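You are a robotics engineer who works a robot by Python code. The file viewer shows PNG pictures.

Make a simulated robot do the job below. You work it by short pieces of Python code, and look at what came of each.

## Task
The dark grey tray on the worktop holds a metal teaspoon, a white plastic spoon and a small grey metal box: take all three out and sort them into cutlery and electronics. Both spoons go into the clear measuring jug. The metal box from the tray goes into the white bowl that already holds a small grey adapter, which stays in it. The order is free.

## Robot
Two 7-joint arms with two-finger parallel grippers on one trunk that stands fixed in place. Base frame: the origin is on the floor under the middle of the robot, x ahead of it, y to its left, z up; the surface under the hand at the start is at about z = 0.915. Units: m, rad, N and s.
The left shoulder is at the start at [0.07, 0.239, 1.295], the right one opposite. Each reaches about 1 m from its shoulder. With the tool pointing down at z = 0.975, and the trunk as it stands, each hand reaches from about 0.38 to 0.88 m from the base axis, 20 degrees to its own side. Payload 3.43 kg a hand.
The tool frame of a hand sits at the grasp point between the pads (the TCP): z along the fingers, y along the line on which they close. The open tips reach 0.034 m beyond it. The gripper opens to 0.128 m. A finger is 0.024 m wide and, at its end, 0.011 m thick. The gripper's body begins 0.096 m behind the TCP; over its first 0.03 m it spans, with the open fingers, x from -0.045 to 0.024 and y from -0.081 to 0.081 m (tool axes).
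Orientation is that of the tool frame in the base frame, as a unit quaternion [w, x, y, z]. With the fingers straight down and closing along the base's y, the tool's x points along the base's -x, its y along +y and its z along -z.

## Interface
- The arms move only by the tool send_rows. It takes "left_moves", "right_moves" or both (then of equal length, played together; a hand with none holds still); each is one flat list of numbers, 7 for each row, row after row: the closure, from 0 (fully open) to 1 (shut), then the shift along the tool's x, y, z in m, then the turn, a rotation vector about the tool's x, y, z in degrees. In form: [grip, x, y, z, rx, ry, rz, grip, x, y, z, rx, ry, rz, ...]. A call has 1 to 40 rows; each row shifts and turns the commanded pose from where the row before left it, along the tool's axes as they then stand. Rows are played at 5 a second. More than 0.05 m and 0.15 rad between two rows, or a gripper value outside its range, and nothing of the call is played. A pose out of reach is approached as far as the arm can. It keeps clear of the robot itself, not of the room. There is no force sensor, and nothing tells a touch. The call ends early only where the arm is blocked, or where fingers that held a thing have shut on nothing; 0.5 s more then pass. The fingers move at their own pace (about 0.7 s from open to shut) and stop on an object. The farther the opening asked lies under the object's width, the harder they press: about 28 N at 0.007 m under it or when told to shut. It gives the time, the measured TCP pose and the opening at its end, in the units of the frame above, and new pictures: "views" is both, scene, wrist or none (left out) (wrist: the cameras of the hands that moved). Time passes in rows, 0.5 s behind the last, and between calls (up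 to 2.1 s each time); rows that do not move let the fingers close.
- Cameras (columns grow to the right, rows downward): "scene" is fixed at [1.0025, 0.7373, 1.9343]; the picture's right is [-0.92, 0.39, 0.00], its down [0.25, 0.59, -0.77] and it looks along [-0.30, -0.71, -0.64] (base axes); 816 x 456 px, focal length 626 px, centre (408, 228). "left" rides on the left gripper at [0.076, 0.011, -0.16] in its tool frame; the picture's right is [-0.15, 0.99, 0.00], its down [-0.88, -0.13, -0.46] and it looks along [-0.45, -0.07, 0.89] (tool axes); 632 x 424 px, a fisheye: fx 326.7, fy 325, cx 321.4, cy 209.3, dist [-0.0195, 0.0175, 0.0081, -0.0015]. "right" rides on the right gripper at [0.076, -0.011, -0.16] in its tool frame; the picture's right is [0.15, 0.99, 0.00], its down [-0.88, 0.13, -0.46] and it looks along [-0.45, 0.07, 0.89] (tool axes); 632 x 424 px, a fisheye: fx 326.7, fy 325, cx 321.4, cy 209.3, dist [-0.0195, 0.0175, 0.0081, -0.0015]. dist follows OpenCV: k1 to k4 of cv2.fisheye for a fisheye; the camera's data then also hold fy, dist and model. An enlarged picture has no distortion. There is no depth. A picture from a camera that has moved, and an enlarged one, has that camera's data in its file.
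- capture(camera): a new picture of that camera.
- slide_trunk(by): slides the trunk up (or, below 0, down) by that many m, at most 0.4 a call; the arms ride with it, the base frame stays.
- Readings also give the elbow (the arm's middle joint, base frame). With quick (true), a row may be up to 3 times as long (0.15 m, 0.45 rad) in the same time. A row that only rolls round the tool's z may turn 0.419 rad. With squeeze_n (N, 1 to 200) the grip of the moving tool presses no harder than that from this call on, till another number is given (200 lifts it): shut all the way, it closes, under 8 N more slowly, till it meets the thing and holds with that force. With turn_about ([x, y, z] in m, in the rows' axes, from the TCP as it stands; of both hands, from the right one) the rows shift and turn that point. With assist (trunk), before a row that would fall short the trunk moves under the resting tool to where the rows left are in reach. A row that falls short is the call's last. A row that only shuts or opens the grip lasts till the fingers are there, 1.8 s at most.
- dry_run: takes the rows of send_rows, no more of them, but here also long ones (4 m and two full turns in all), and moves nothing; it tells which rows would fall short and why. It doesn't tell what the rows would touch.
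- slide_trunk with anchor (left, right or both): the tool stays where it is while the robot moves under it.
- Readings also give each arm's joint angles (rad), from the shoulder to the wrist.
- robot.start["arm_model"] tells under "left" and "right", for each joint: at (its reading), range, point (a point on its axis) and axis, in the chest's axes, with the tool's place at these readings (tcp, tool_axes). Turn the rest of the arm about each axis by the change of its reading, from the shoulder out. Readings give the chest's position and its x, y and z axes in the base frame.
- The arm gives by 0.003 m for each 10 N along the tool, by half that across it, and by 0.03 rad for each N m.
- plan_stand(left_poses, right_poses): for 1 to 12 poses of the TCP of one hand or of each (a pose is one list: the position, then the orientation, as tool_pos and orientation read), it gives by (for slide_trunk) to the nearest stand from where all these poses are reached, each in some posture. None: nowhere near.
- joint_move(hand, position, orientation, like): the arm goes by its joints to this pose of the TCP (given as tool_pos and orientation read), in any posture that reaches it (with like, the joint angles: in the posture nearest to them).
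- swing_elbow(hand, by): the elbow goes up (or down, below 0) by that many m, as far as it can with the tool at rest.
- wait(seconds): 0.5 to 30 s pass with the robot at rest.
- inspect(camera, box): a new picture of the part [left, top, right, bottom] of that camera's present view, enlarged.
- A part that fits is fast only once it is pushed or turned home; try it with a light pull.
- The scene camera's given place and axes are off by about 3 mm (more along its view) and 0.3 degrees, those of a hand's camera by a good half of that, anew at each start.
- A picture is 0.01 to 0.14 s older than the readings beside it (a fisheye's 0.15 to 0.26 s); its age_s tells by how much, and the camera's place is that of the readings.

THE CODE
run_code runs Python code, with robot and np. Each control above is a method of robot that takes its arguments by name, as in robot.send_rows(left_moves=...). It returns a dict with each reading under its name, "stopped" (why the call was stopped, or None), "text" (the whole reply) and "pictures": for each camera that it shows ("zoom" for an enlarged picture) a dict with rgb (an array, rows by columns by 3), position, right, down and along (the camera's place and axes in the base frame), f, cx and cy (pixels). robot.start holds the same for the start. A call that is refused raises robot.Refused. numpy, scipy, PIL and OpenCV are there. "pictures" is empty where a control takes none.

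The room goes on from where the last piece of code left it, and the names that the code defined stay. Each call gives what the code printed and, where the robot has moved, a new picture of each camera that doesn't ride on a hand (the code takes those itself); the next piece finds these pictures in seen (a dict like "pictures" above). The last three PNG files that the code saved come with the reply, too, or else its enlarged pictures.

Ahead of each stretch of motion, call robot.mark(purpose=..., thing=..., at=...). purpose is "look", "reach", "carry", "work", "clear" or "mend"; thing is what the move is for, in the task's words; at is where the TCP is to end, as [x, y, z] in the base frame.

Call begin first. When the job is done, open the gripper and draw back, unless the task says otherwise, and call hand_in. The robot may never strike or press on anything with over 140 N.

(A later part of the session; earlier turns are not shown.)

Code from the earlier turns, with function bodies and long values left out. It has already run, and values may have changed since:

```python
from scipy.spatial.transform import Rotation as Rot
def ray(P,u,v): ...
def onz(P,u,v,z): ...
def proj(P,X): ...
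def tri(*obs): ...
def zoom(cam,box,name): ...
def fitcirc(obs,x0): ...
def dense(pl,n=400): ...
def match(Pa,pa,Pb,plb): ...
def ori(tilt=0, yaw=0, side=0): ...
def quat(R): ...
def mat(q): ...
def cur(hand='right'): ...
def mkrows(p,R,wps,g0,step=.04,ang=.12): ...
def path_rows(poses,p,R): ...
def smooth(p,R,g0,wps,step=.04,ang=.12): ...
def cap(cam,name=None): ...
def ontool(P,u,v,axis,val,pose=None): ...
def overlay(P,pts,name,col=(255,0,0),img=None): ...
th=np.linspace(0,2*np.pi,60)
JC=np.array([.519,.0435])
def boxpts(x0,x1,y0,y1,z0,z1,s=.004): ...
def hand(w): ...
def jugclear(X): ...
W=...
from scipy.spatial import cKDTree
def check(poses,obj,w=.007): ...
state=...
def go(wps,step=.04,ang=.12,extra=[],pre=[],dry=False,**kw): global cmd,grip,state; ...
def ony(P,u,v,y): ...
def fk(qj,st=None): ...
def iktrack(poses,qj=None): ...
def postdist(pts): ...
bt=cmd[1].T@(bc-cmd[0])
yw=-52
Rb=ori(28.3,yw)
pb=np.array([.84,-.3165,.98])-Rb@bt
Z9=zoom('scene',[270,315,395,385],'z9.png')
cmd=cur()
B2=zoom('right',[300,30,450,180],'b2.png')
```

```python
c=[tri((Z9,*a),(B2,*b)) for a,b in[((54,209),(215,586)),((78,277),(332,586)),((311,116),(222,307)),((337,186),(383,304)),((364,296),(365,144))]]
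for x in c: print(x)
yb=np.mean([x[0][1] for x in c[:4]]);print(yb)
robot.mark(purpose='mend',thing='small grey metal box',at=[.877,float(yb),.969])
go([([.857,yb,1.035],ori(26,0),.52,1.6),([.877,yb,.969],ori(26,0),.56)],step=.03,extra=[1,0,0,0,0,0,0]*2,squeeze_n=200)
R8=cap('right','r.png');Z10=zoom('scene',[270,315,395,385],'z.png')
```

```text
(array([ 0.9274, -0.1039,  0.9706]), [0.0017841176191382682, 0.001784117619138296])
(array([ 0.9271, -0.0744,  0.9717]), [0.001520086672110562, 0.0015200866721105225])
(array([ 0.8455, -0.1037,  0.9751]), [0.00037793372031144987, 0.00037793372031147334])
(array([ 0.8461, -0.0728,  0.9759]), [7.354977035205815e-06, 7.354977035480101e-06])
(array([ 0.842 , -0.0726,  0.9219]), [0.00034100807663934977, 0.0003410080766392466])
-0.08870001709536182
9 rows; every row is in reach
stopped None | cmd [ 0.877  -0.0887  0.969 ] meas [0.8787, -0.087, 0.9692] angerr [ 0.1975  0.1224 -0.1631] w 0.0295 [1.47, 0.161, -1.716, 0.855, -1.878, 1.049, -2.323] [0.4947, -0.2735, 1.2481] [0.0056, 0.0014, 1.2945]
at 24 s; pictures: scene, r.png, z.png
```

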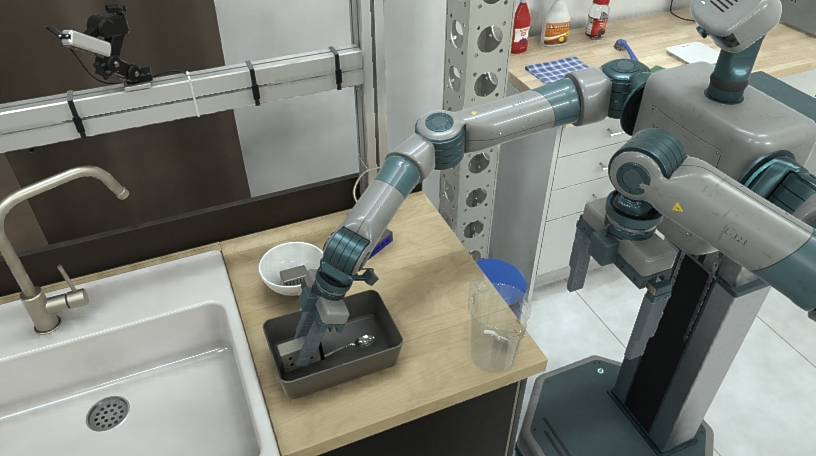

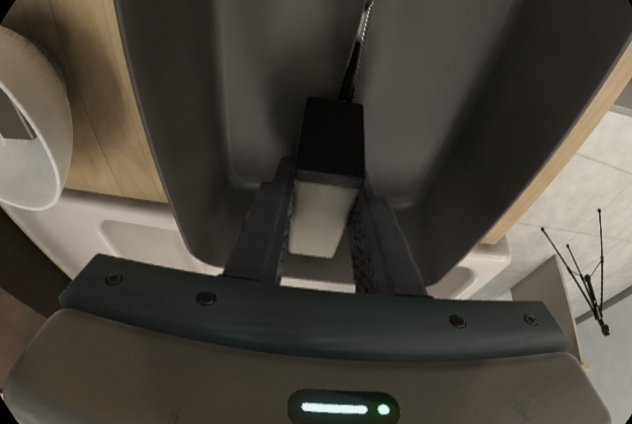

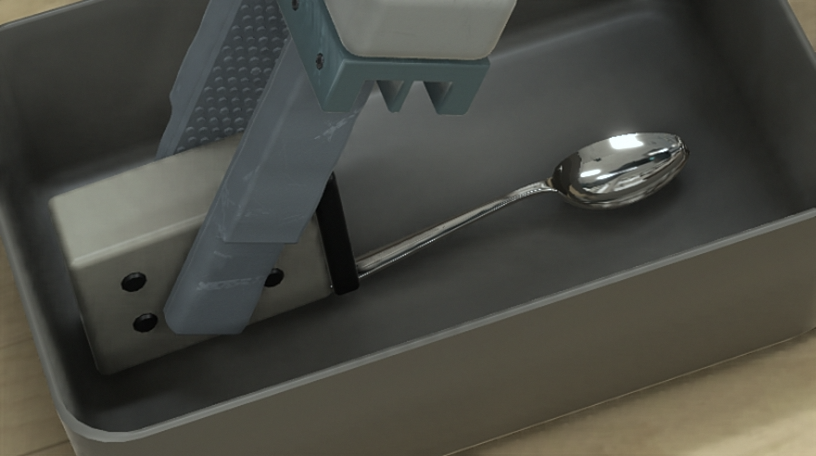

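```python
gp=cmd
go([(cmd[0]+[-.001,0,.02],cmd[1],1)],step=.007)
R9=cap('right','r.png');Z11=zoom('scene',[270,315,395,385],'z.png')
```

```text
4 rows; every row is in reach
stopped None | cmd [ 0.876  -0.0887  0.989 ] meas [0.8759, -0.0885, 0.987] angerr [ 0.1975  0.234  -0.1632] w 0.0295 [1.496, 0.178, -1.71, 0.894, -1.869, 1.077, -2.313] [0.4968, -0.2861, 1.2558] [0.0058, 0.0013, 1.2945]
at 25 s; pictures: scene, r.png, z.png
```

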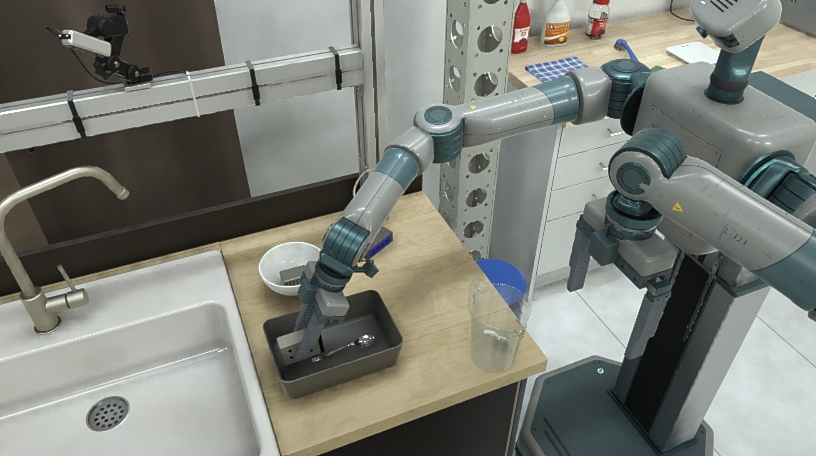

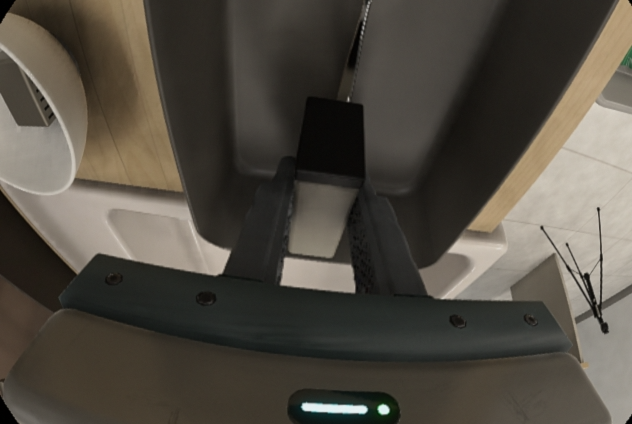

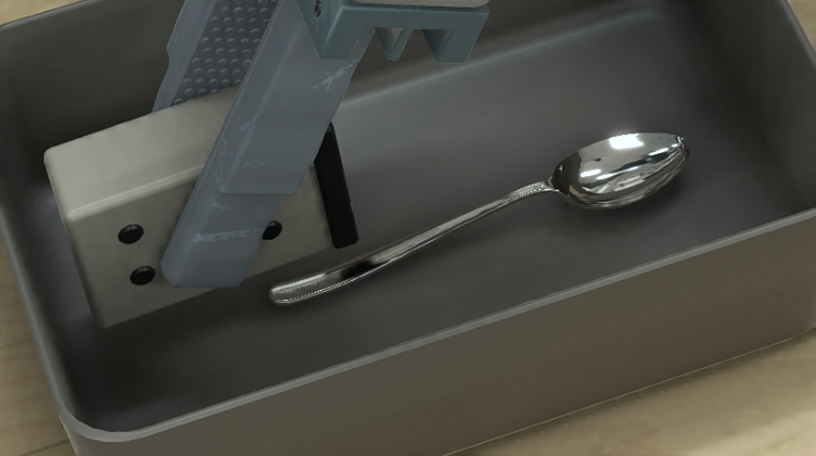

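```python
bc=np.array([.8862,-.0887,.952]);bt=gp[1].T@(bc-gp[0]);pb=np.array([.84,-.3165,.98])-Rb@bt;print(pb)
robot.mark(purpose='carry',thing='small grey metal box',at=[float(x) for x in pb])
wp=[([.87,-.09,1.05],ori(26),1,1.3),([pb[0]+.012,-.24,1.06],ori(28,yw*.8),1),(pb+[0,0,.03],Rb,1)]
ps=go(wp,step=.025,ang=.1,dry=True);print(min(postdist(t[1]) for t in iktrack(ps)))
BX=(boxpts(-.042,.042,-.016,.016,-.027,.027)+bc-gp[0])@gp[1]
for p,R,g in ps:
    X=BX@R.T+p;r=np.linalg.norm(X[:,:2]-[.84,-.315],axis=1);print(p,'low %.3f rim %.3f'%(X[:,2].min(),np.hypot(r-.073,X[:,2]-.984).min()))
go(wp,step=.025,ang=.1)
R7=cap('right','r.png');Z8=zoom('scene',[235,215,355,305],'z.png');Z12=zoom('scene',[290,315,390,375],'z9.png')
```

```text
[ 0.8339 -0.3087  0.9966]
15 rows; every row is in reach
0.09359437184541979
[ 0.8753 -0.0887  1.0012] low 0.957 rim 0.137
[ 0.8736 -0.089   1.025 ] low 0.981 rim 0.137
[ 0.8717 -0.0895  1.0432] low 0.999 rim 0.137
[ 0.8695 -0.0904  1.0506] low 1.007 rim 0.138
[ 0.867  -0.0976  1.0531] low 1.009 rim 0.132
[ 0.8641 -0.1125  1.0552] low 1.011 rim 0.118
[ 0.861  -0.1331  1.0569] low 1.012 rim 0.097
[ 0.8576 -0.1574  1.0582] low 1.014 rim 0.072
[ 0.8541 -0.1836  1.0591] low 1.014 rim 0.047
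[ 0.8505 -0.2096  1.0597] low 1.015 rim 0.033
[ 0.847  -0.2335  1.06  ] low 1.015 rim 0.032
[ 0.8434 -0.2546  1.0576] low 1.012 rim 0.029
[ 0.8397 -0.276   1.0477] low 1.002 rim 0.018
[ 0.8359 -0.2978  1.0338] low 0.989 rim 0.021
[ 0.8339 -0.3087  1.0266] low 0.981 rim 0.026
15 rows; every row is in reach
stopped None | cmd [ 0.8339 -0.3087  1.0266] meas [0.8355, -0.3075, 1.0254] angerr [ 0.0606  0.0178 -0.26  ] w 0.0295 [1.583, 0.429, -1.782, 1.066, -1.965, 1.398, -1.522] [0.4732, -0.3874, 1.2926] [0.0065, -0.0002, 1.2944]
at 29 s; pictures: scene, r.png, z.png, z9.png
```

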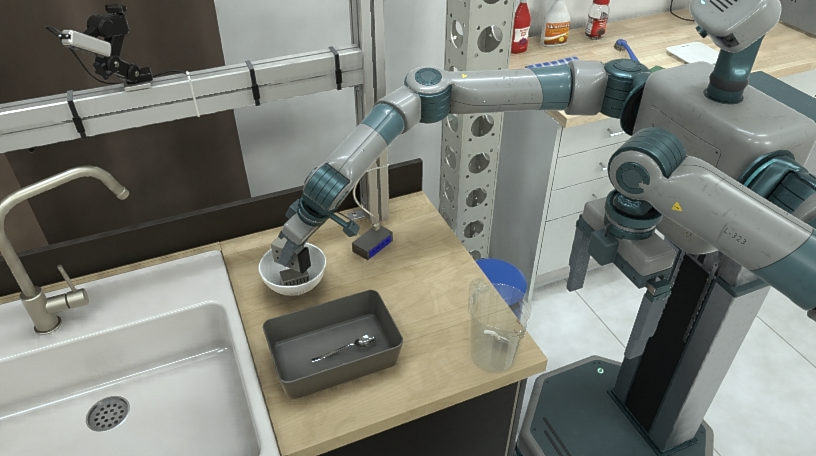

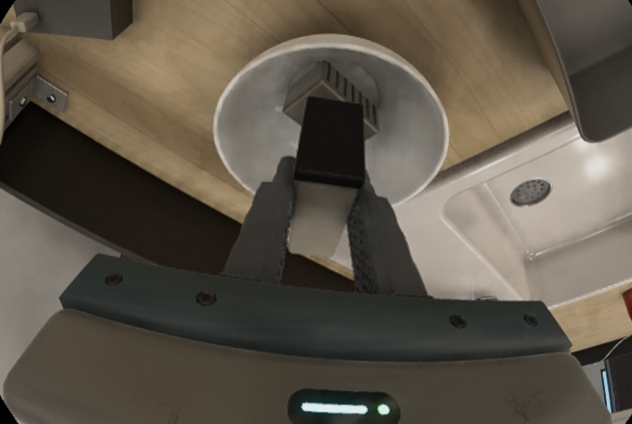

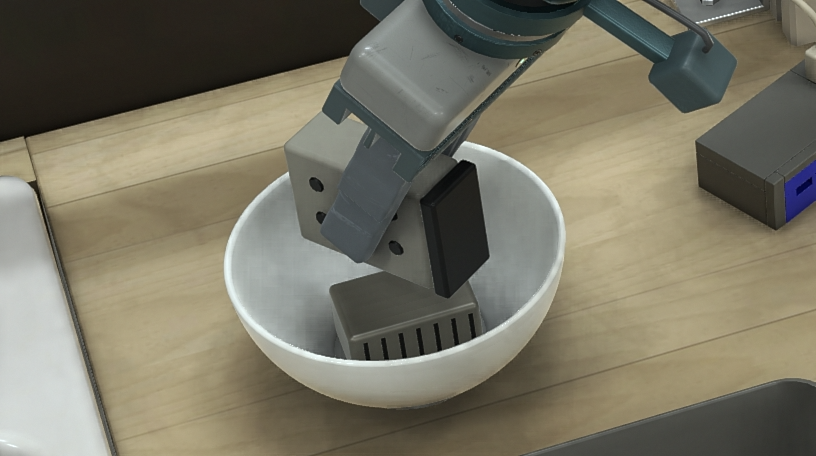

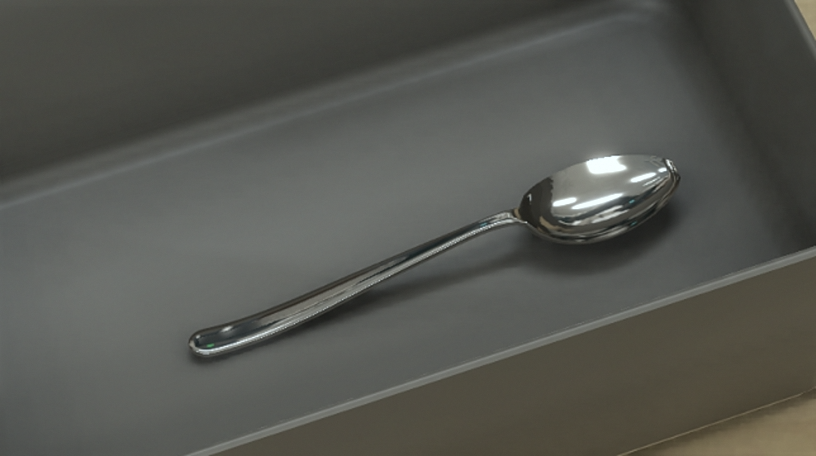

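```python
B3=zoom('right',[260,50,400,190],'b3.png')
p,R=cmd
cor=np.array([[x,y,z] for x in(-.042,.042) for y in(-.0155,.0155) for z in(-.027,.027)])@Rot.from_euler('z',yw,degrees=True).as_matrix().T+p+R@bt
ad=[[.8114,-.3345,.9516],[.8114,-.2974,.9511],[.869,-.298,.9514],[.8695,-.3361,.9502]]
for P,nm in((B3,'o1.png'),(Z8,'o2.png')):
    im=overlay(P,cor,None);overlay(P,ad,nm,(0,255,0),im)
```

```text
at 29 s; pictures: b3.png, o1.png, o2.png
```

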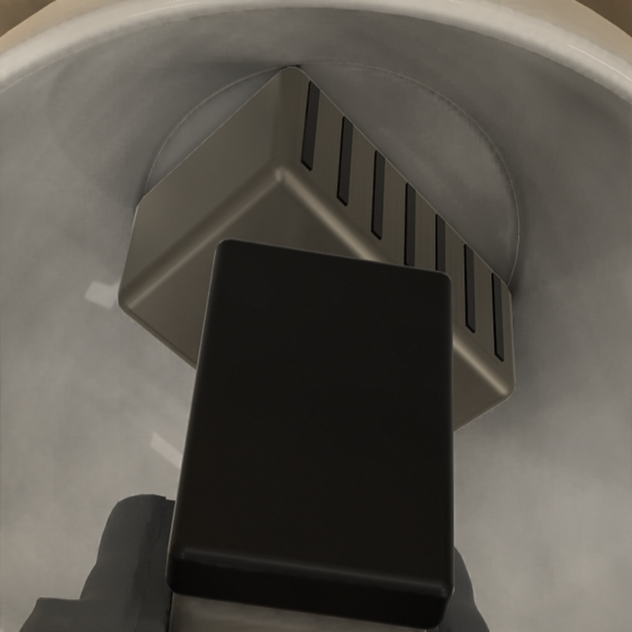

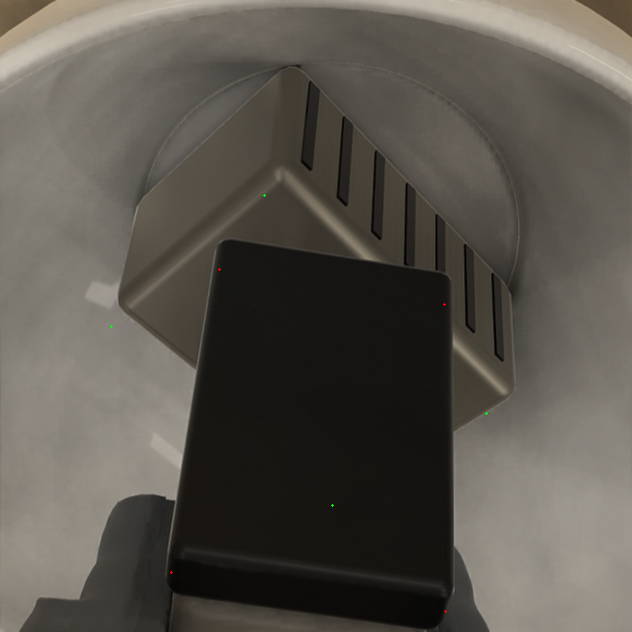

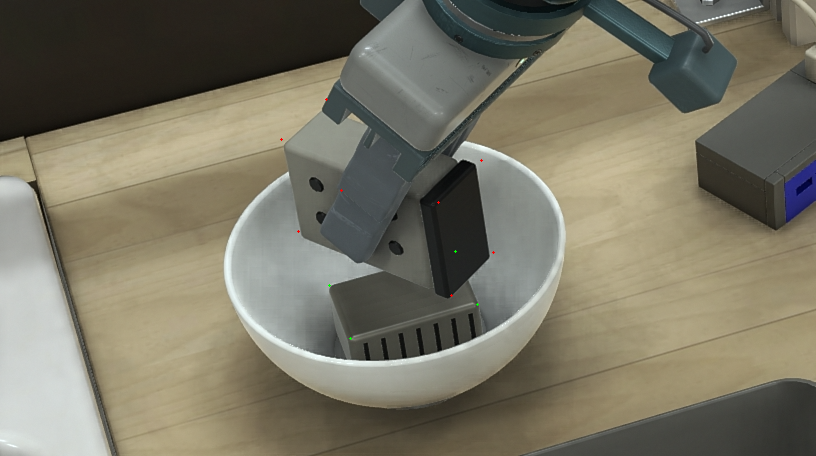

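```python
for nm,a,b in[('ad near+y',(476,304),(281,172)),('ad far+y',(351,338),(511,391)),('cap bot L',(489,255),(219,241)),('cap bot R',(450,297),(450,274)),('cap top L',(475,163),(176,552)),('cap top R',(434,205),(450,588))]:
    print(nm,tri((Z8,*a),(B3,*b)))
```

```text
ad near+y (array([ 0.8112, -0.2934,  0.9529]), [0.0019278474340927718, 0.0019278474340927172])
ad far+y (array([ 0.8682, -0.2928,  0.9534]), [0.0021429858354243326, 0.0021429858354240984])
cap bot L (array([ 0.8024, -0.2944,  0.9784]), [0.0019601488773808586, 0.0019601488773808382])
cap bot R (array([ 0.826 , -0.2729,  0.9806]), [0.0017752312790069544, 0.0017752312790069277])
cap top L (array([ 0.8038, -0.2956,  1.0324]), [0.001037903059693371, 0.0010379030596932928])
cap top R (array([ 0.8275, -0.2745,  1.0339]), [0.001096561568176822, 0.001096561568176914])
at 29 s; pictures: none, as the robot has not moved
```

```python
go([(cmd[0]+[-.0005,.004,-.0275],cmd[1],1)],step=.01)
B4=zoom('right',[260,50,400,190],'b4.png');Z13=zoom('scene',[235,215,355,305],'z.png')
```

```text
4 rows; every row is in reach
stopped None | cmd [ 0.8334 -0.3047  0.9991] meas [0.8334, -0.3028, 1.0029] angerr [ 0.0143 -0.3304 -0.2481] w 0.0295 [1.548, 0.419, -1.792, 1.061, -1.99, 1.368, -1.494] [0.4739, -0.3853, 1.2796] [0.0055, 0.0021, 1.2936]
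at 30 s; pictures: scene, b4.png, z.png
```

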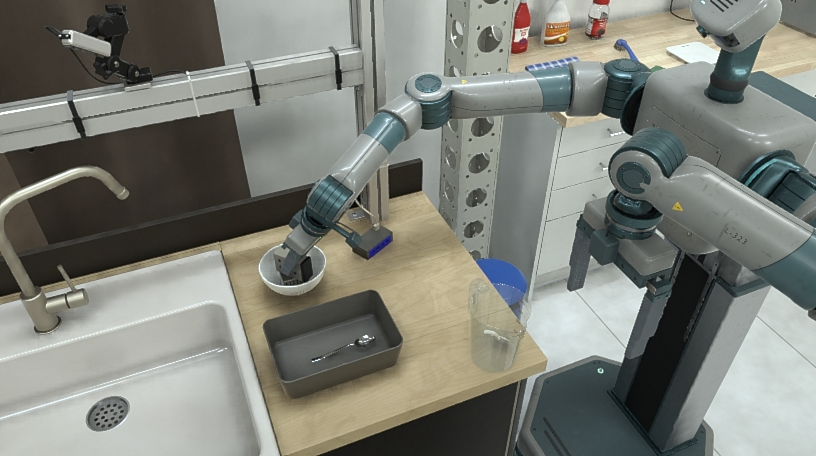

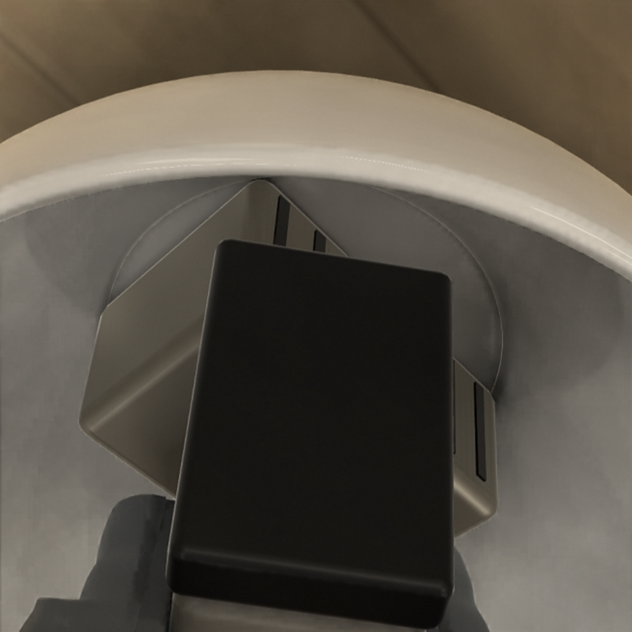

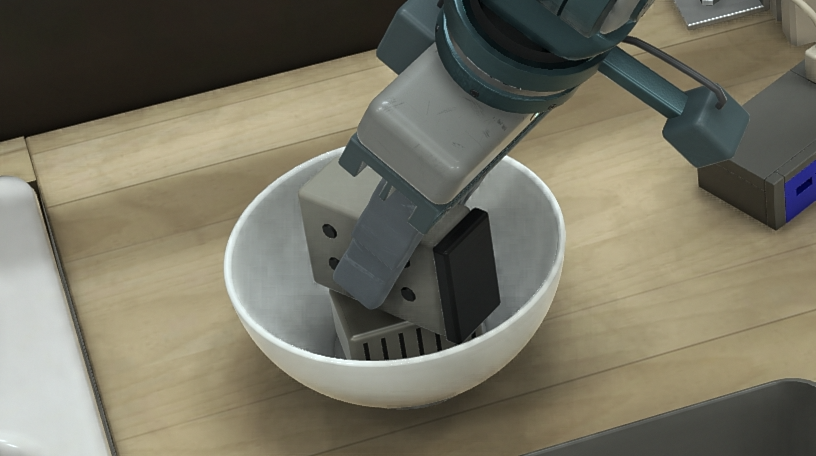

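```python
for uv in[(679,168),(517,215),(480,226),(420,255),(350,288),(280,320),(230,338),(190,346)]: print('tea',ony(Z12,*uv,-.081))
ZL4=zoom('left',[85,100,235,250],'l.png');Z14=zoom('scene',[455,285,545,375],'z.png')
we=np.array([.5635,.0706,1.0344]);wb=np.array([.4916,.0292,.9372])
W=np.array(W);a0=np.array([.7335,-.0822,.9425]);a1=np.array([.8562,-.0822,.988])
def frame(a,b):
    x=(b-a)/np.linalg.norm(b-a);y=np.cross([0,0,1],x);y/=np.linalg.norm(y);return np.c_[x,y,np.cross(x,y)]
WJ=(W-a0)@frame(a0,a1)@frame(wb,we).T+wb;WT=cKDTree(WJ)
overlay(ZL4,WJ[::3],'l.png');overlay(Z14,WJ[::3],'z.png')
cl=dense([(.777,.9345),(.787,.935),(.804,.9325),(.82,.928),(.842,.9235),(.869,.924)],30)
T=[[x,-.081+s*np.interp(x,[.78,.81,.86],[.002,.003,.005]),z] for x,z in cl for s in(-1,1)]
T+=[[.7535+k*.0235*np.cos(t),-.081+k*.0145*np.sin(t),z] for k,z in[(1,.932),(.5,.923)] for t in th[::2]]
T=np.array(T)
from scipy.optimize import minimize
H2=hand(.018)[::3]
def score(TS,yawj,x,zl):
    Rr=ori(x[2]*1000,yawj);O=TS@Rr.T;qq=np.array([JC[0]+x[0],JC[1]+x[1],zl-O[:,2].min()]);O=O+qq;X=H2@Rr.T+qq
    return (jugclear(X),jugclear(O)+.004,WT.query(X[X[:,2]<1.07])[0].min()+.002,WT.query(O)[0].min()+.004),qq
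for gt in(35,42):
    Rt=ori(gt);pt=np.array([.792,-.081,.9225])-Rt@[.012,0,.034];TS=(T-pt)@Rt
    for yawj in(30,0,-30,-60,-90):
        best=None
        for x0 in([0,-.015,-.02],[-.012,-.005,-.02],[-.005,.015,-.02]):
            s=minimize(lambda x:-min(score(TS,yawj,x,.927)[0]),x0,method='Nelder-Mead',options=dict(xatol=3e-4,fatol=1e-4,initial_simplex=np.array(x0)+np.r_[np.zeros((1,3)),np.eye(3)*.006]))
            if best is None or s.fun<best.fun: best=s
        sc,qq=score(TS,yawj,best.x,.927);print(gt,pt,yawj,best.x,np.array(sc),qq)
```

```text
tea [ 0.731  -0.081   0.9344]
tea [ 0.7775 -0.081   0.9363]
tea [ 0.788  -0.081   0.9366]
tea [ 0.8052 -0.081   0.9326]
tea [ 0.8252 -0.081   0.9284]
tea [ 0.845  -0.081   0.9245]
tea [ 0.8589 -0.081   0.9237]
tea [ 0.8697 -0.081   0.9256]
35 [ 0.7823 -0.081   0.9572] 30 [ 0.0022  0.0029 -0.0138] [0.0161 0.009  0.0071 0.0062] [0.5212 0.0464 1.0141]
35 [ 0.7823 -0.081   0.9572] 0 [ 0.0008  0.0061 -0.0174] [0.0126 0.007  0.007  0.0062] [0.5198 0.0496 1.016 ]
35 [ 0.7823 -0.081   0.9572] -30 [-0.0009 -0.0152 -0.0141] [0.0047 0.0087 0.0047 0.0132] [0.5181 0.0283 1.0143]
35 [ 0.7823 -0.081   0.9572] -60 [-0.0131  0.016  -0.0089] [0.0069 0.0056 0.0064 0.0078] [0.5059 0.0595 1.0111]
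35 [ 0.7823 -0.081   0.9572] -90 [-0.0002 -0.0102 -0.0204] [0.0068 0.0177 0.0049 0.0078] [0.5188 0.0333 1.0172]
42 [ 0.7782 -0.081   0.9558] 30 [ 0.0041 -0.0113 -0.0215] [0.0095 0.0099 0.0095 0.0095] [0.5231 0.0322 1.0225]
42 [ 0.7782 -0.081   0.9558] 0 [-0.0065  0.0076 -0.0303] [0.0102 0.0103 0.0176 0.0102] [0.5125 0.0511 1.0232]
42 [ 0.7782 -0.081   0.9558] -30 [-0.0075  0.0039 -0.0327] [0.0104 0.0104 0.0104 0.0105] [0.5115 0.0474 1.023 ]
42 [ 0.7782 -0.081   0.9558] -60 [-0.0156 -0.0042 -0.0233] [0.0066 0.0072 0.0067 0.0068] [0.5034 0.0393 1.0228]
42 [ 0.7782 -0.081   0.9558] -90 [-0.0004 -0.018  -0.0131] [0.0072 0.0072 0.0072 0.0146] [0.5186 0.0255 1.0197]
at 30 s; pictures: l.png, z.png
```

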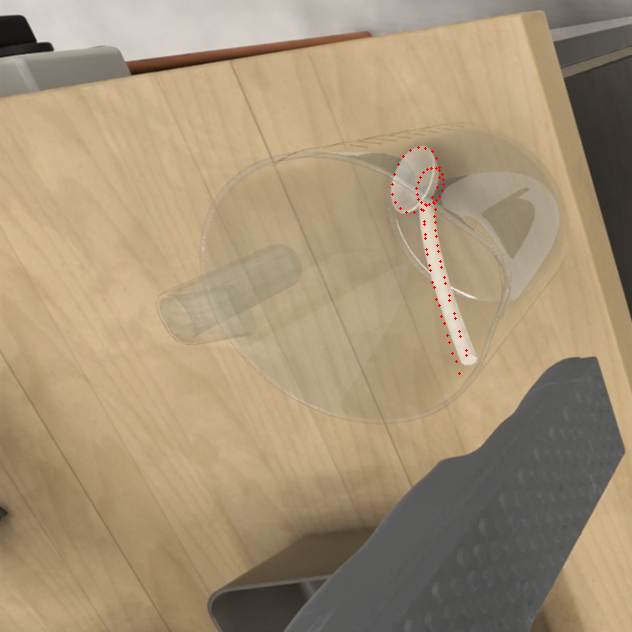

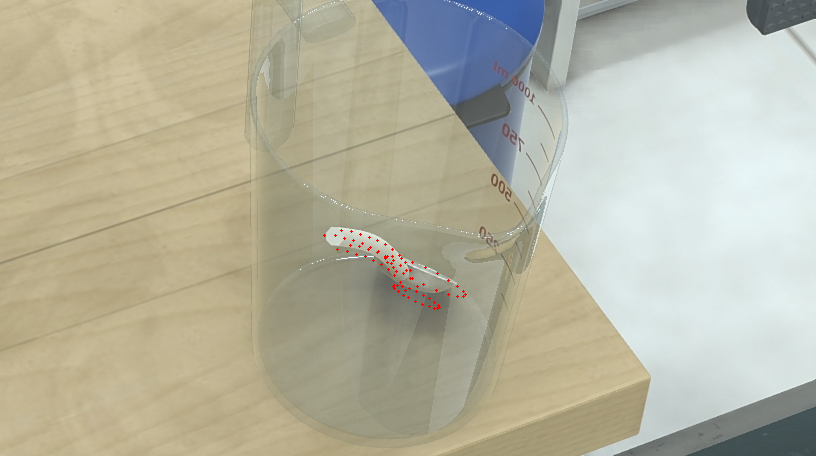

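```python
up=cmd[0]+[-.006,.008,.065]
robot.mark(purpose='clear',thing='small grey metal box',at=[float(x) for x in up])
go([(up,cmd[1],.56)],step=.03,pre=[.7,0,0,0,0,0,0,.56,0,0,0,0,0,0])
R10=cap('right','r.png');Z15=zoom('scene',[235,215,355,305],'z.png')
```

```text
6 rows; every row is in reach
stopped None | cmd [ 0.8274 -0.2967  1.0641] meas [0.8286, -0.2967, 1.065] angerr [-0.1263  0.1526 -0.1583] w 0.0566 [1.634, 0.436, -1.766, 1.119, -1.943, 1.457, -1.508] [0.4693, -0.3941, 1.3131] [0.0059, 0.0021, 1.2935]
at 32 s; pictures: scene, r.png, z.png
```

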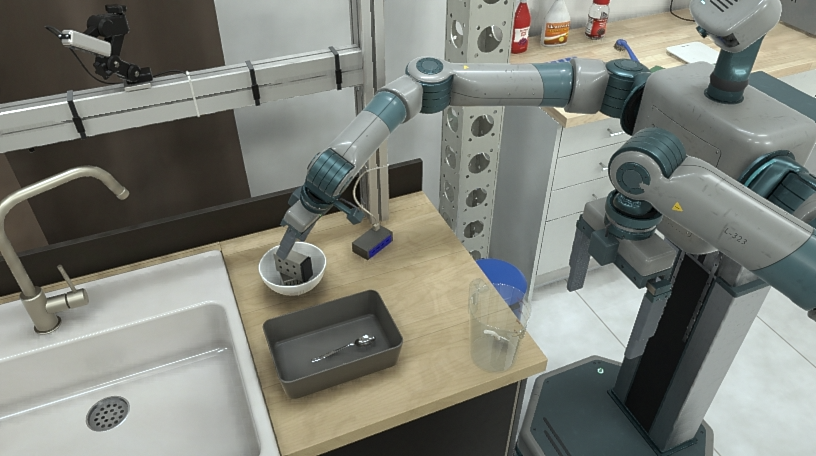

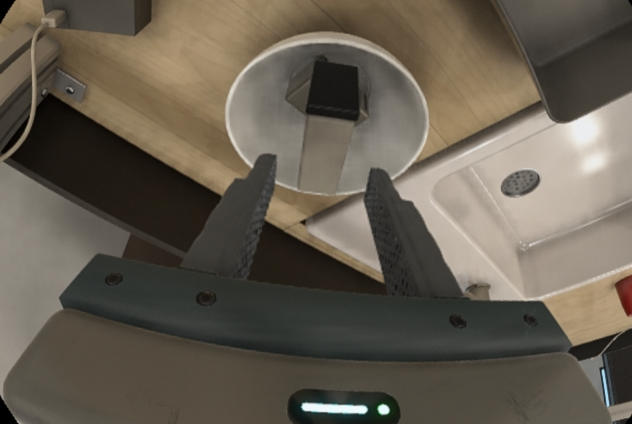

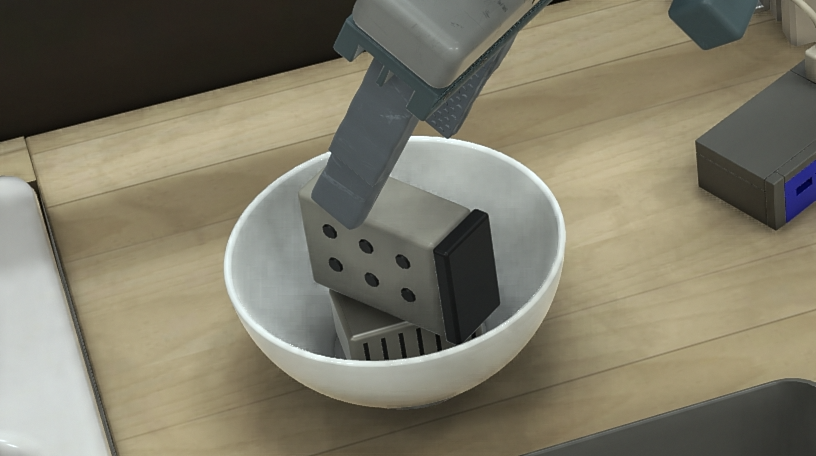

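```python
wp=[([.795,-.14,1.055],ori(36,-22),.68),([.778,-.083,1.015],ori(41,-2),.75),([.777,-.081,.985],ori(42,0),.76)]
ps=go(wp,dry=True);tr=iktrack(ps)
def trayclear(X):
    c=np.array([.822,-.081]);h=np.array([.122,.082]);dd=np.abs(X[:,:2]-c)-h
    sd=np.linalg.norm(np.maximum(dd,0),axis=1)+np.minimum(dd.max(1),0);return np.hypot(sd,np.maximum(X[:,2]-.986,0)).min()
ok=True
for (qq,pts),(p,R,g) in zip(tr,ps):
    X=hand(.128*(1-g))@R.T+p;v=(postdist(pts),trayclear(X),jugclear(X));print(p,pts[3],np.array(v));ok&=v[0]>.075 and v[1]>.015 and v[2]>.03
if ok:
    robot.mark(purpose='reach',thing='metal teaspoon',at=[.779,-.081,.957])
    go(wp);R11=cap('right','r.png');C1=zoom('right',[255,30,405,180],'c1.png');Z16=zoom('scene',[290,310,390,370],'z.png')
```

```text
10 rows; every row is in reach
[ 0.8237 -0.2768  1.064 ] [ 0.4742 -0.3838  1.3125] [0.0999 0.1024 0.2371]
[ 0.8166 -0.2394  1.0632] [ 0.4763 -0.3778  1.3144] [0.1086 0.0686 0.2045]
[ 0.8099 -0.2056  1.0616] [ 0.4783 -0.3716  1.3153] [0.1152 0.0447 0.1744]
[ 0.8035 -0.1755  1.0593] [ 0.48   -0.3664  1.3153] [0.1193 0.0384 0.1482]
[ 0.7974 -0.1494  1.0563] [ 0.481  -0.3632  1.3146] [0.1211 0.037  0.1261]
[ 0.7914 -0.1267  1.052 ] [ 0.4813 -0.3627  1.3127] [0.1213 0.0318 0.1072]
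[ 0.7851 -0.1049  1.0425] [ 0.4812 -0.3639  1.3072] [0.1205 0.0353 0.0886]
[ 0.78   -0.0885  1.0278] [ 0.4806 -0.3661  1.298 ] [0.1192 0.0465 0.0735]
[ 0.7775 -0.0819  1.0056] [ 0.4796 -0.3689  1.2835] [0.1178 0.0484 0.0633]
[ 0.777 -0.081  0.985] [ 0.4791 -0.3687  1.2701] [0.1183 0.0426 0.0619]
10 rows; every row is in reach
stopped None | cmd [ 0.777 -0.081  0.985] meas [0.7774, -0.0811, 0.9851] angerr [ 0.107  -0.0915 -0.0411] w 0.0306 [1.539, 0.384, -1.883, 1.607, -2.402, 1.11, -1.59] [0.4778, -0.3718, 1.2721] [0.0064, 0.001, 1.295]
at 35 s; pictures: scene, r.png, c1.png, z.png
```

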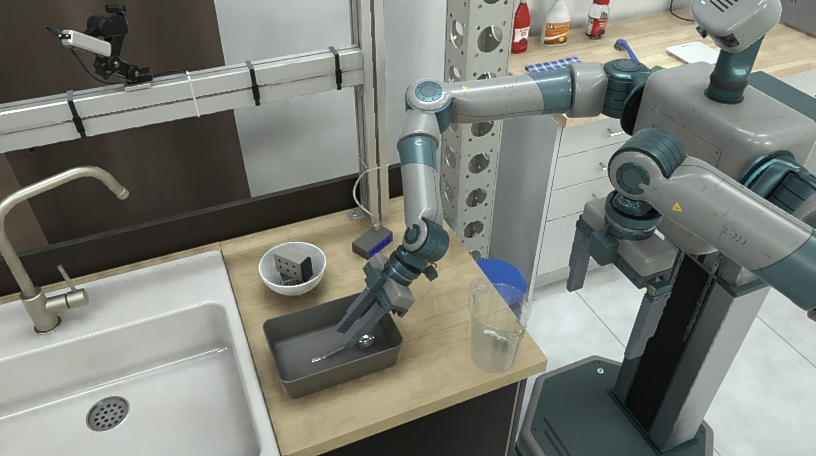

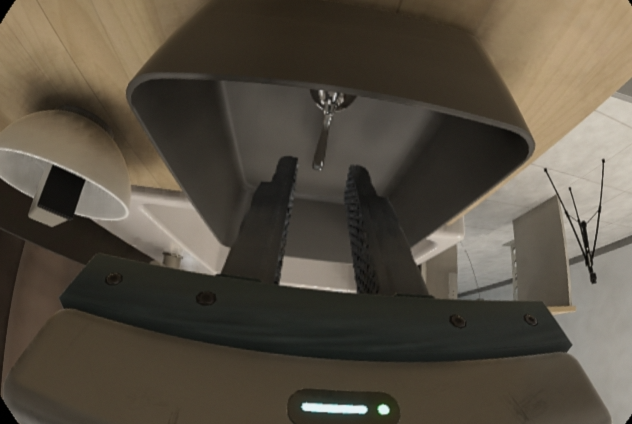

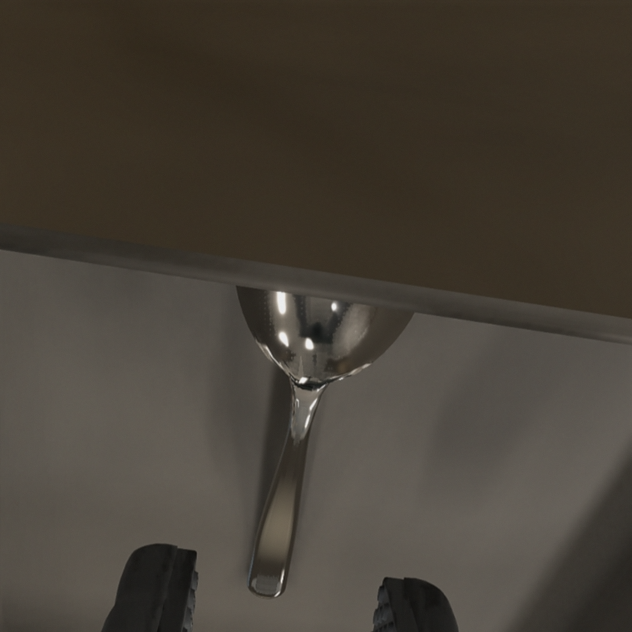

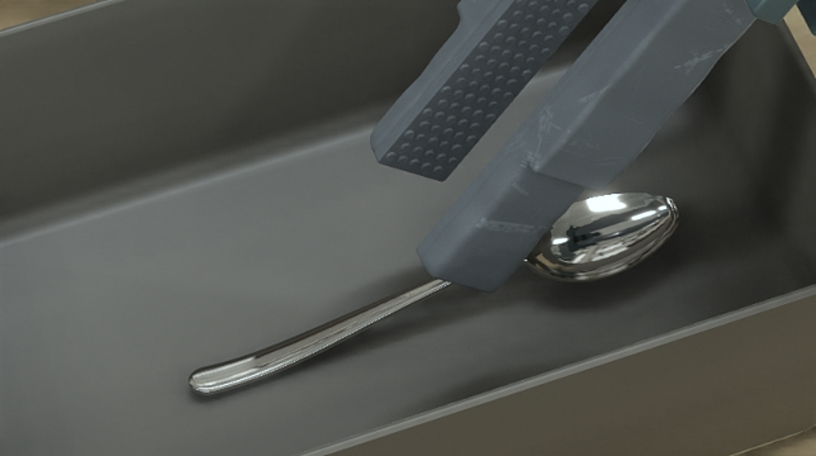

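```python
print('neck',tri((Z12,517,215),(C1,308,386)))
print('end',tri((Z16,189,383),(C1,266,596)))
print('tip corner',tri((Z16,444,181),(C1,197,551)),cmd[0]+cmd[1]@[.012,-.0153,.034])
c12=[(517,215),(480,226),(420,255),(350,288),(280,320),(230,338),(190,346)]
for uv in c12[1:6]: print(match(Z12,uv,C1,[(308,386),(300,435),(287,485),(275,540),(266,596)]))
for uv,z in[((308,386),.935),((300,435),.935),((266,596),.924)]: print(onz(C1,*uv,z))
```

```text
neck (array([ 0.7747, -0.0837,  0.9284]), [0.0032422328155311047, 0.0032422328155310488])
end (array([ 0.8682, -0.0827,  0.9193]), [0.0031757104408145697, 0.0031757104408146764])
tip corner (array([ 0.7909, -0.0975,  0.9522]), [0.0014119825465238212, 0.0014119825465237418]) [ 0.7908 -0.0963  0.9517]
(array([ 0.7878, -0.082 ,  0.9353]), [1.2434743766176042e-05, 1.2434743766355135e-05])
(array([ 0.805 , -0.0819,  0.9315]), [1.3952908500907255e-05, 1.3952908500939774e-05])
(array([ 0.8251, -0.0816,  0.9276]), [1.623556393098708e-05, 1.6235563931030978e-05])
(array([ 0.845 , -0.0811,  0.9245]), [4.944165528126933e-06, 4.944165527945105e-06])
(array([ 0.8586, -0.0812,  0.9225]), [0.0006494820334840992, 0.000649482033484076])
[ 0.7627 -0.082   0.935 ]
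[ 0.7757 -0.0816  0.935 ]
[ 0.8549 -0.0808  0.924 ]
at 35 s; pictures: none, as the robot has not moved
```

```python
print(ony(Z16,444,181,-.0963),ony(Z16,380,163,-.0963),proj(C1,cur()[0]+cur()[1]@[.012,-.0153,.034]))
go([([.7785,-.0815,.953],ori(42,0),.8)],step=.012)
C2=zoom('right',[265,90,385,210],'c2.png');Z17=zoom('scene',[290,315,390,375],'z.png')
```

```text
[ 0.7918 -0.0963  0.9556] [ 0.8087 -0.0963  0.9703] [195.9546 555.7343]
4 rows; every row is in reach
stopped None | cmd [ 0.7785 -0.0815  0.953 ] meas [0.7779, -0.0811, 0.9512] angerr [ 0.2139  0.0566 -0.0821] w 0.0249 [1.489, 0.37, -1.899, 1.567, -2.449, 1.082, -1.573] [0.4792, -0.3667, 1.2509] [0.0059, 0.0011, 1.295]
at 36 s; pictures: scene, c2.png, z.png
```

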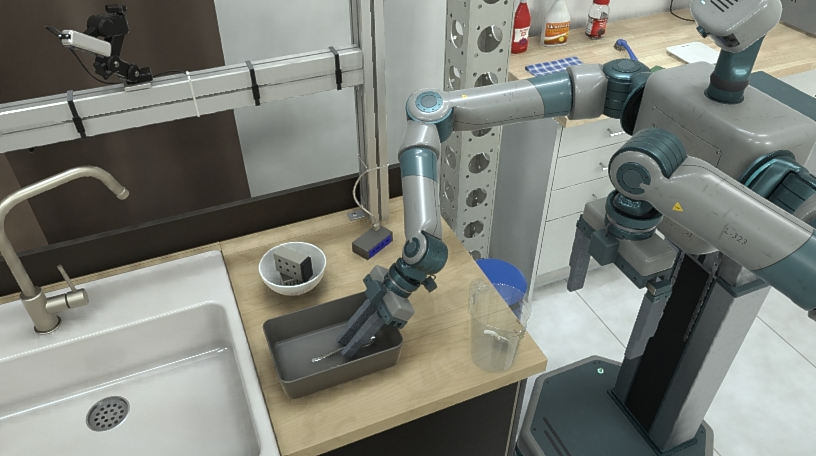

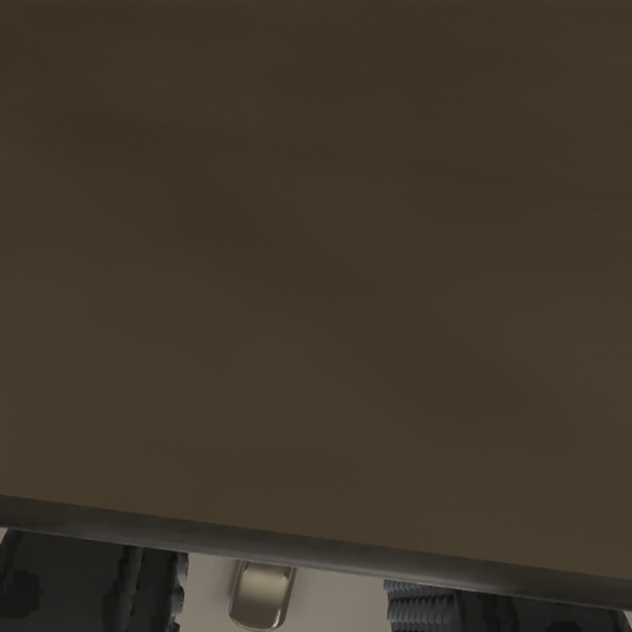

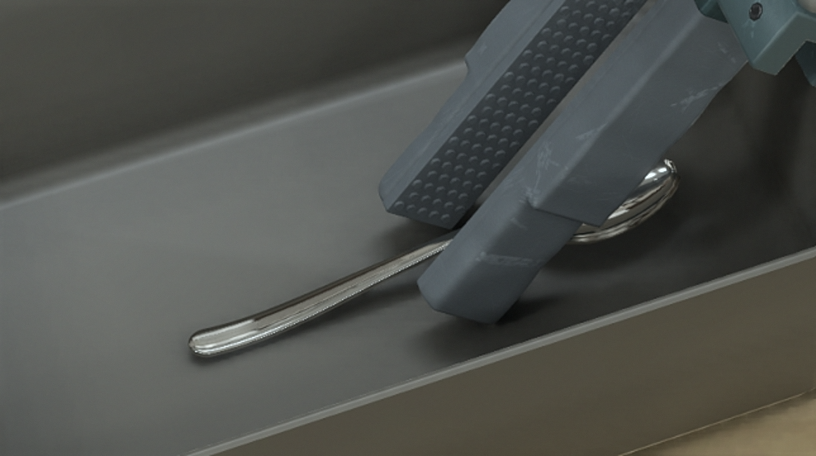

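```python
go([],extra=[1,0,0,0,0,0,0])
Z18=zoom('scene',[290,315,390,375],'z.png');C3=zoom('right',[265,140,385,260],'c2.png')
```

```text
1 rows; every row is in reach
stopped None | cmd [ 0.7785 -0.0815  0.953 ] meas [0.7777, -0.0808, 0.9512] angerr [ 0.2139  0.0566 -0.0821] w 0.0045 [1.489, 0.37, -1.899, 1.569, -2.45, 1.082, -1.573] [0.4792, -0.3667, 1.2509] [0.006, 0.0012, 1.295]
at 37 s; pictures: scene, z.png, c2.png
```

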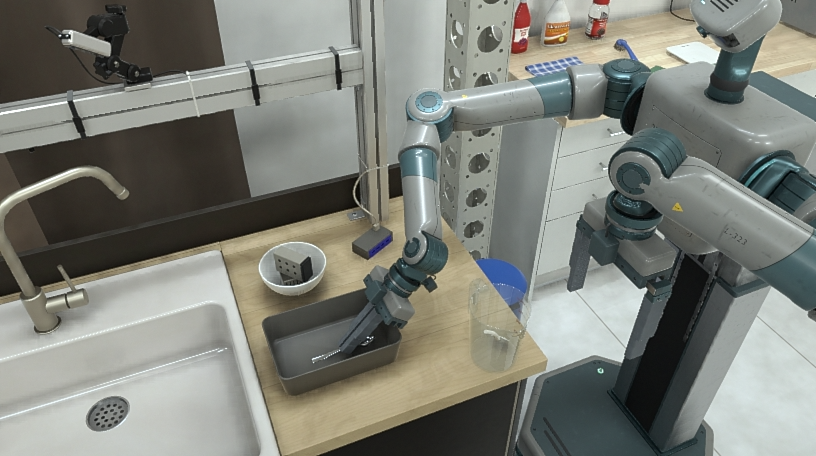

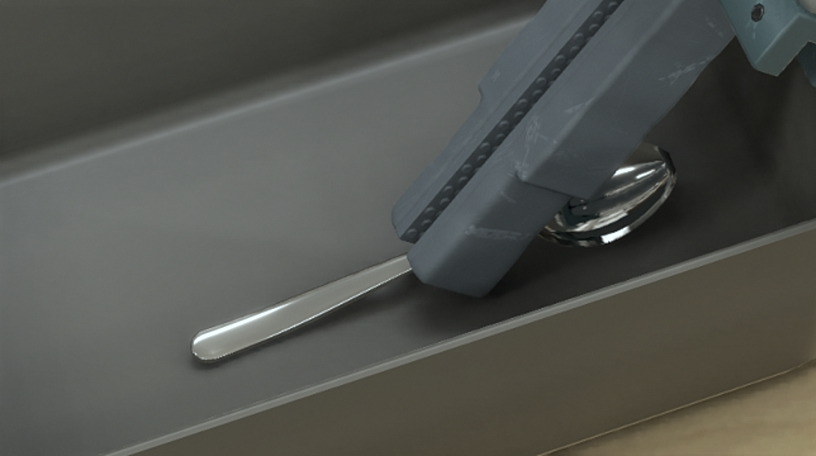

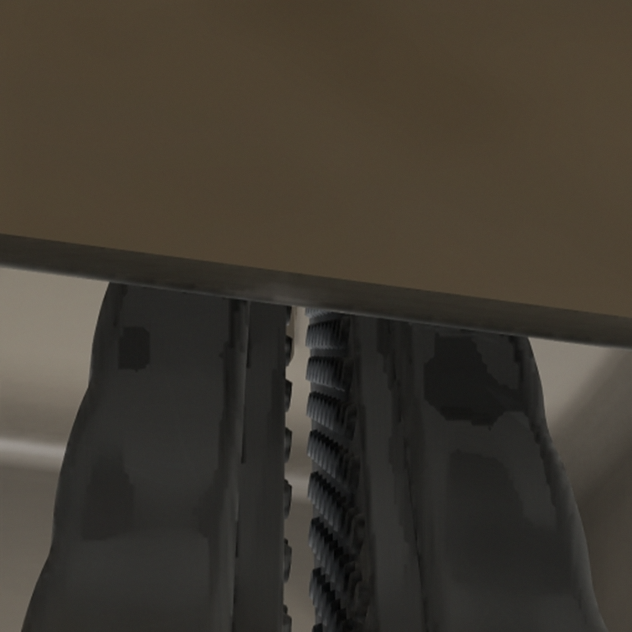

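```python
gp=cmd
robot.mark(purpose='carry',thing='metal teaspoon',at=[.515,.035,1.02])
go([(cmd[0]+[0,0,.045],cmd[1],1)],step=.012)
R12=cap('right','r.png');Z19=zoom('scene',[290,300,390,360],'z.png');C4=zoom('right',[260,80,390,210],'c2.png')
```

```text
5 rows; every row is in reach
stopped None | cmd [ 0.7785 -0.0815  0.998 ] meas [0.7793, -0.0812, 0.9964] angerr [ 0.214   0.1636 -0.0821] w 0.0045 [1.555, 0.387, -1.874, 1.611, -2.377, 1.119, -1.609] [0.4779, -0.3737, 1.279] [0.0061, 0.0011, 1.295]
at 39 s; pictures: scene, r.png, z.png, c2.png
```

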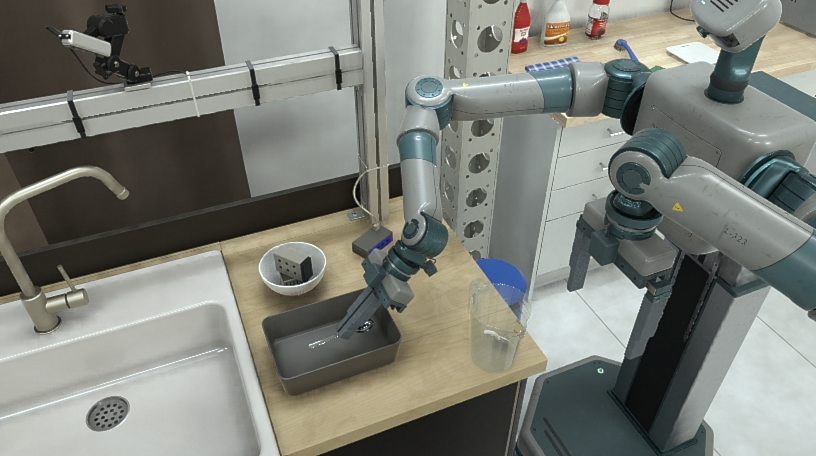

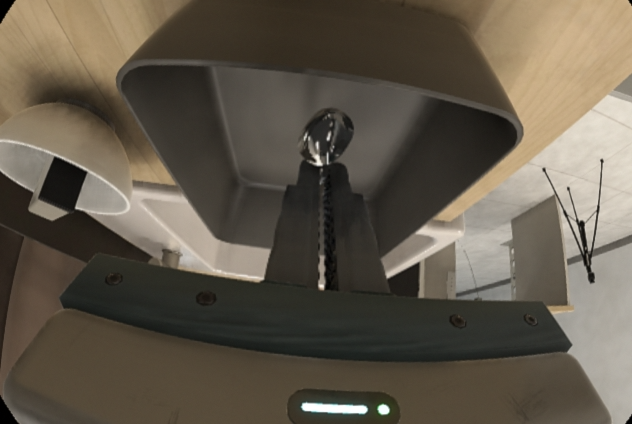

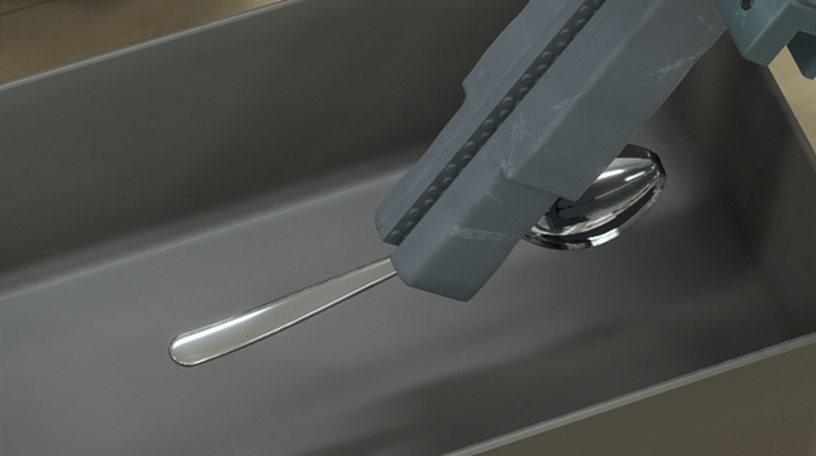

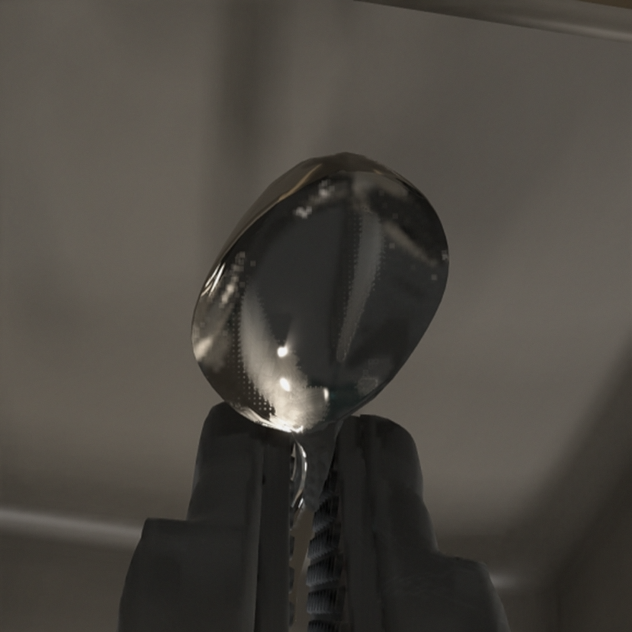

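```python
TS=(T+[0,-.0005,-.002]-gp[0])@gp[1]
overlay(Z19,TS@cmd[1].T+cmd[0],'o.png')
Hc=hand(.0045);Hc=Hc[Hc[:,2]>-.105][::4];Ho=hand(.017);Ho=Ho[Ho[:,2]>-.105][::4]
def score2(yawj,x,zl=.927):
    Rr=ori(x[2]*1000,yawj);O=TS[::2]@Rr.T;qq=np.array([JC[0]+x[0],JC[1]+x[1],zl-O[:,2].min()]);O=O+qq;X=Hc@Rr.T+qq;Xo=Ho@Rr.T+qq
    v=np.array([x[3]*10,x[4]*10,1]);hs=np.arange(0,.15,.01)
    OO=np.vstack([O+h*v for h in hs]);XX=np.vstack([Xo]+[X+h*v for h in hs[2:9:2]])
    return (jugclear(XX),jugclear(OO)+.002,WT.query(XX[XX[:,2]<1.05])[0].min()+.002,WT.query(OO)[0].min()+.004),qq,v
rng=np.random.default_rng(0);sol={}
for yawj in(30,10,-15,-40,-65):
    c=[np.r_[rng.uniform(-.025,.025,2),rng.uniform(-.035,-.01),rng.uniform(-.02,.02,2)] for _ in range(400)]
    c.sort(key=lambda x:-min(score2(yawj,x)[0]));best=None
    for x0 in c[:3]:
        s=minimize(lambda x:-min(score2(yawj,x)[0]),x0,method='Nelder-Mead',options=dict(xatol=3e-4,fatol=1e-4,maxfev=300,initial_simplex=x0+np.r_[np.zeros((1,5)),np.eye(5)*.004]))
        if best is None or s.fun<best.fun: best=s
    sc,qq,v=score2(yawj,best.x);sol[yawj]=best.x;print(yawj,best.x,np.array(sc),qq)
```

```text
30 [ 0.0005 -0.0062 -0.0257  0.0119  0.0024] [0.0111 0.0111 0.0111 0.0111] [0.5195 0.0373 1.0225]
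10 [-0.0013 -0.0084 -0.0249 -0.0093  0.0059] [0.0102 0.0102 0.0102 0.0102] [0.5177 0.0351 1.0224]
-15 [-0.0055  0.0058 -0.0332 -0.0087  0.0062] [0.0103 0.0103 0.0134 0.0103] [0.5135 0.0493 1.0224]
-40 [-0.0083  0.0009 -0.0311  0.0028  0.0175] [0.0112 0.0094 0.0094 0.0094] [0.5107 0.0444 1.0226]
-65 [-0.0096  0.005  -0.0349 -0.0149 -0.0015] [0.0089 0.0092 0.0089 0.015 ] [0.5094 0.0485 1.0222]
at 39 s; pictures: o.png
```

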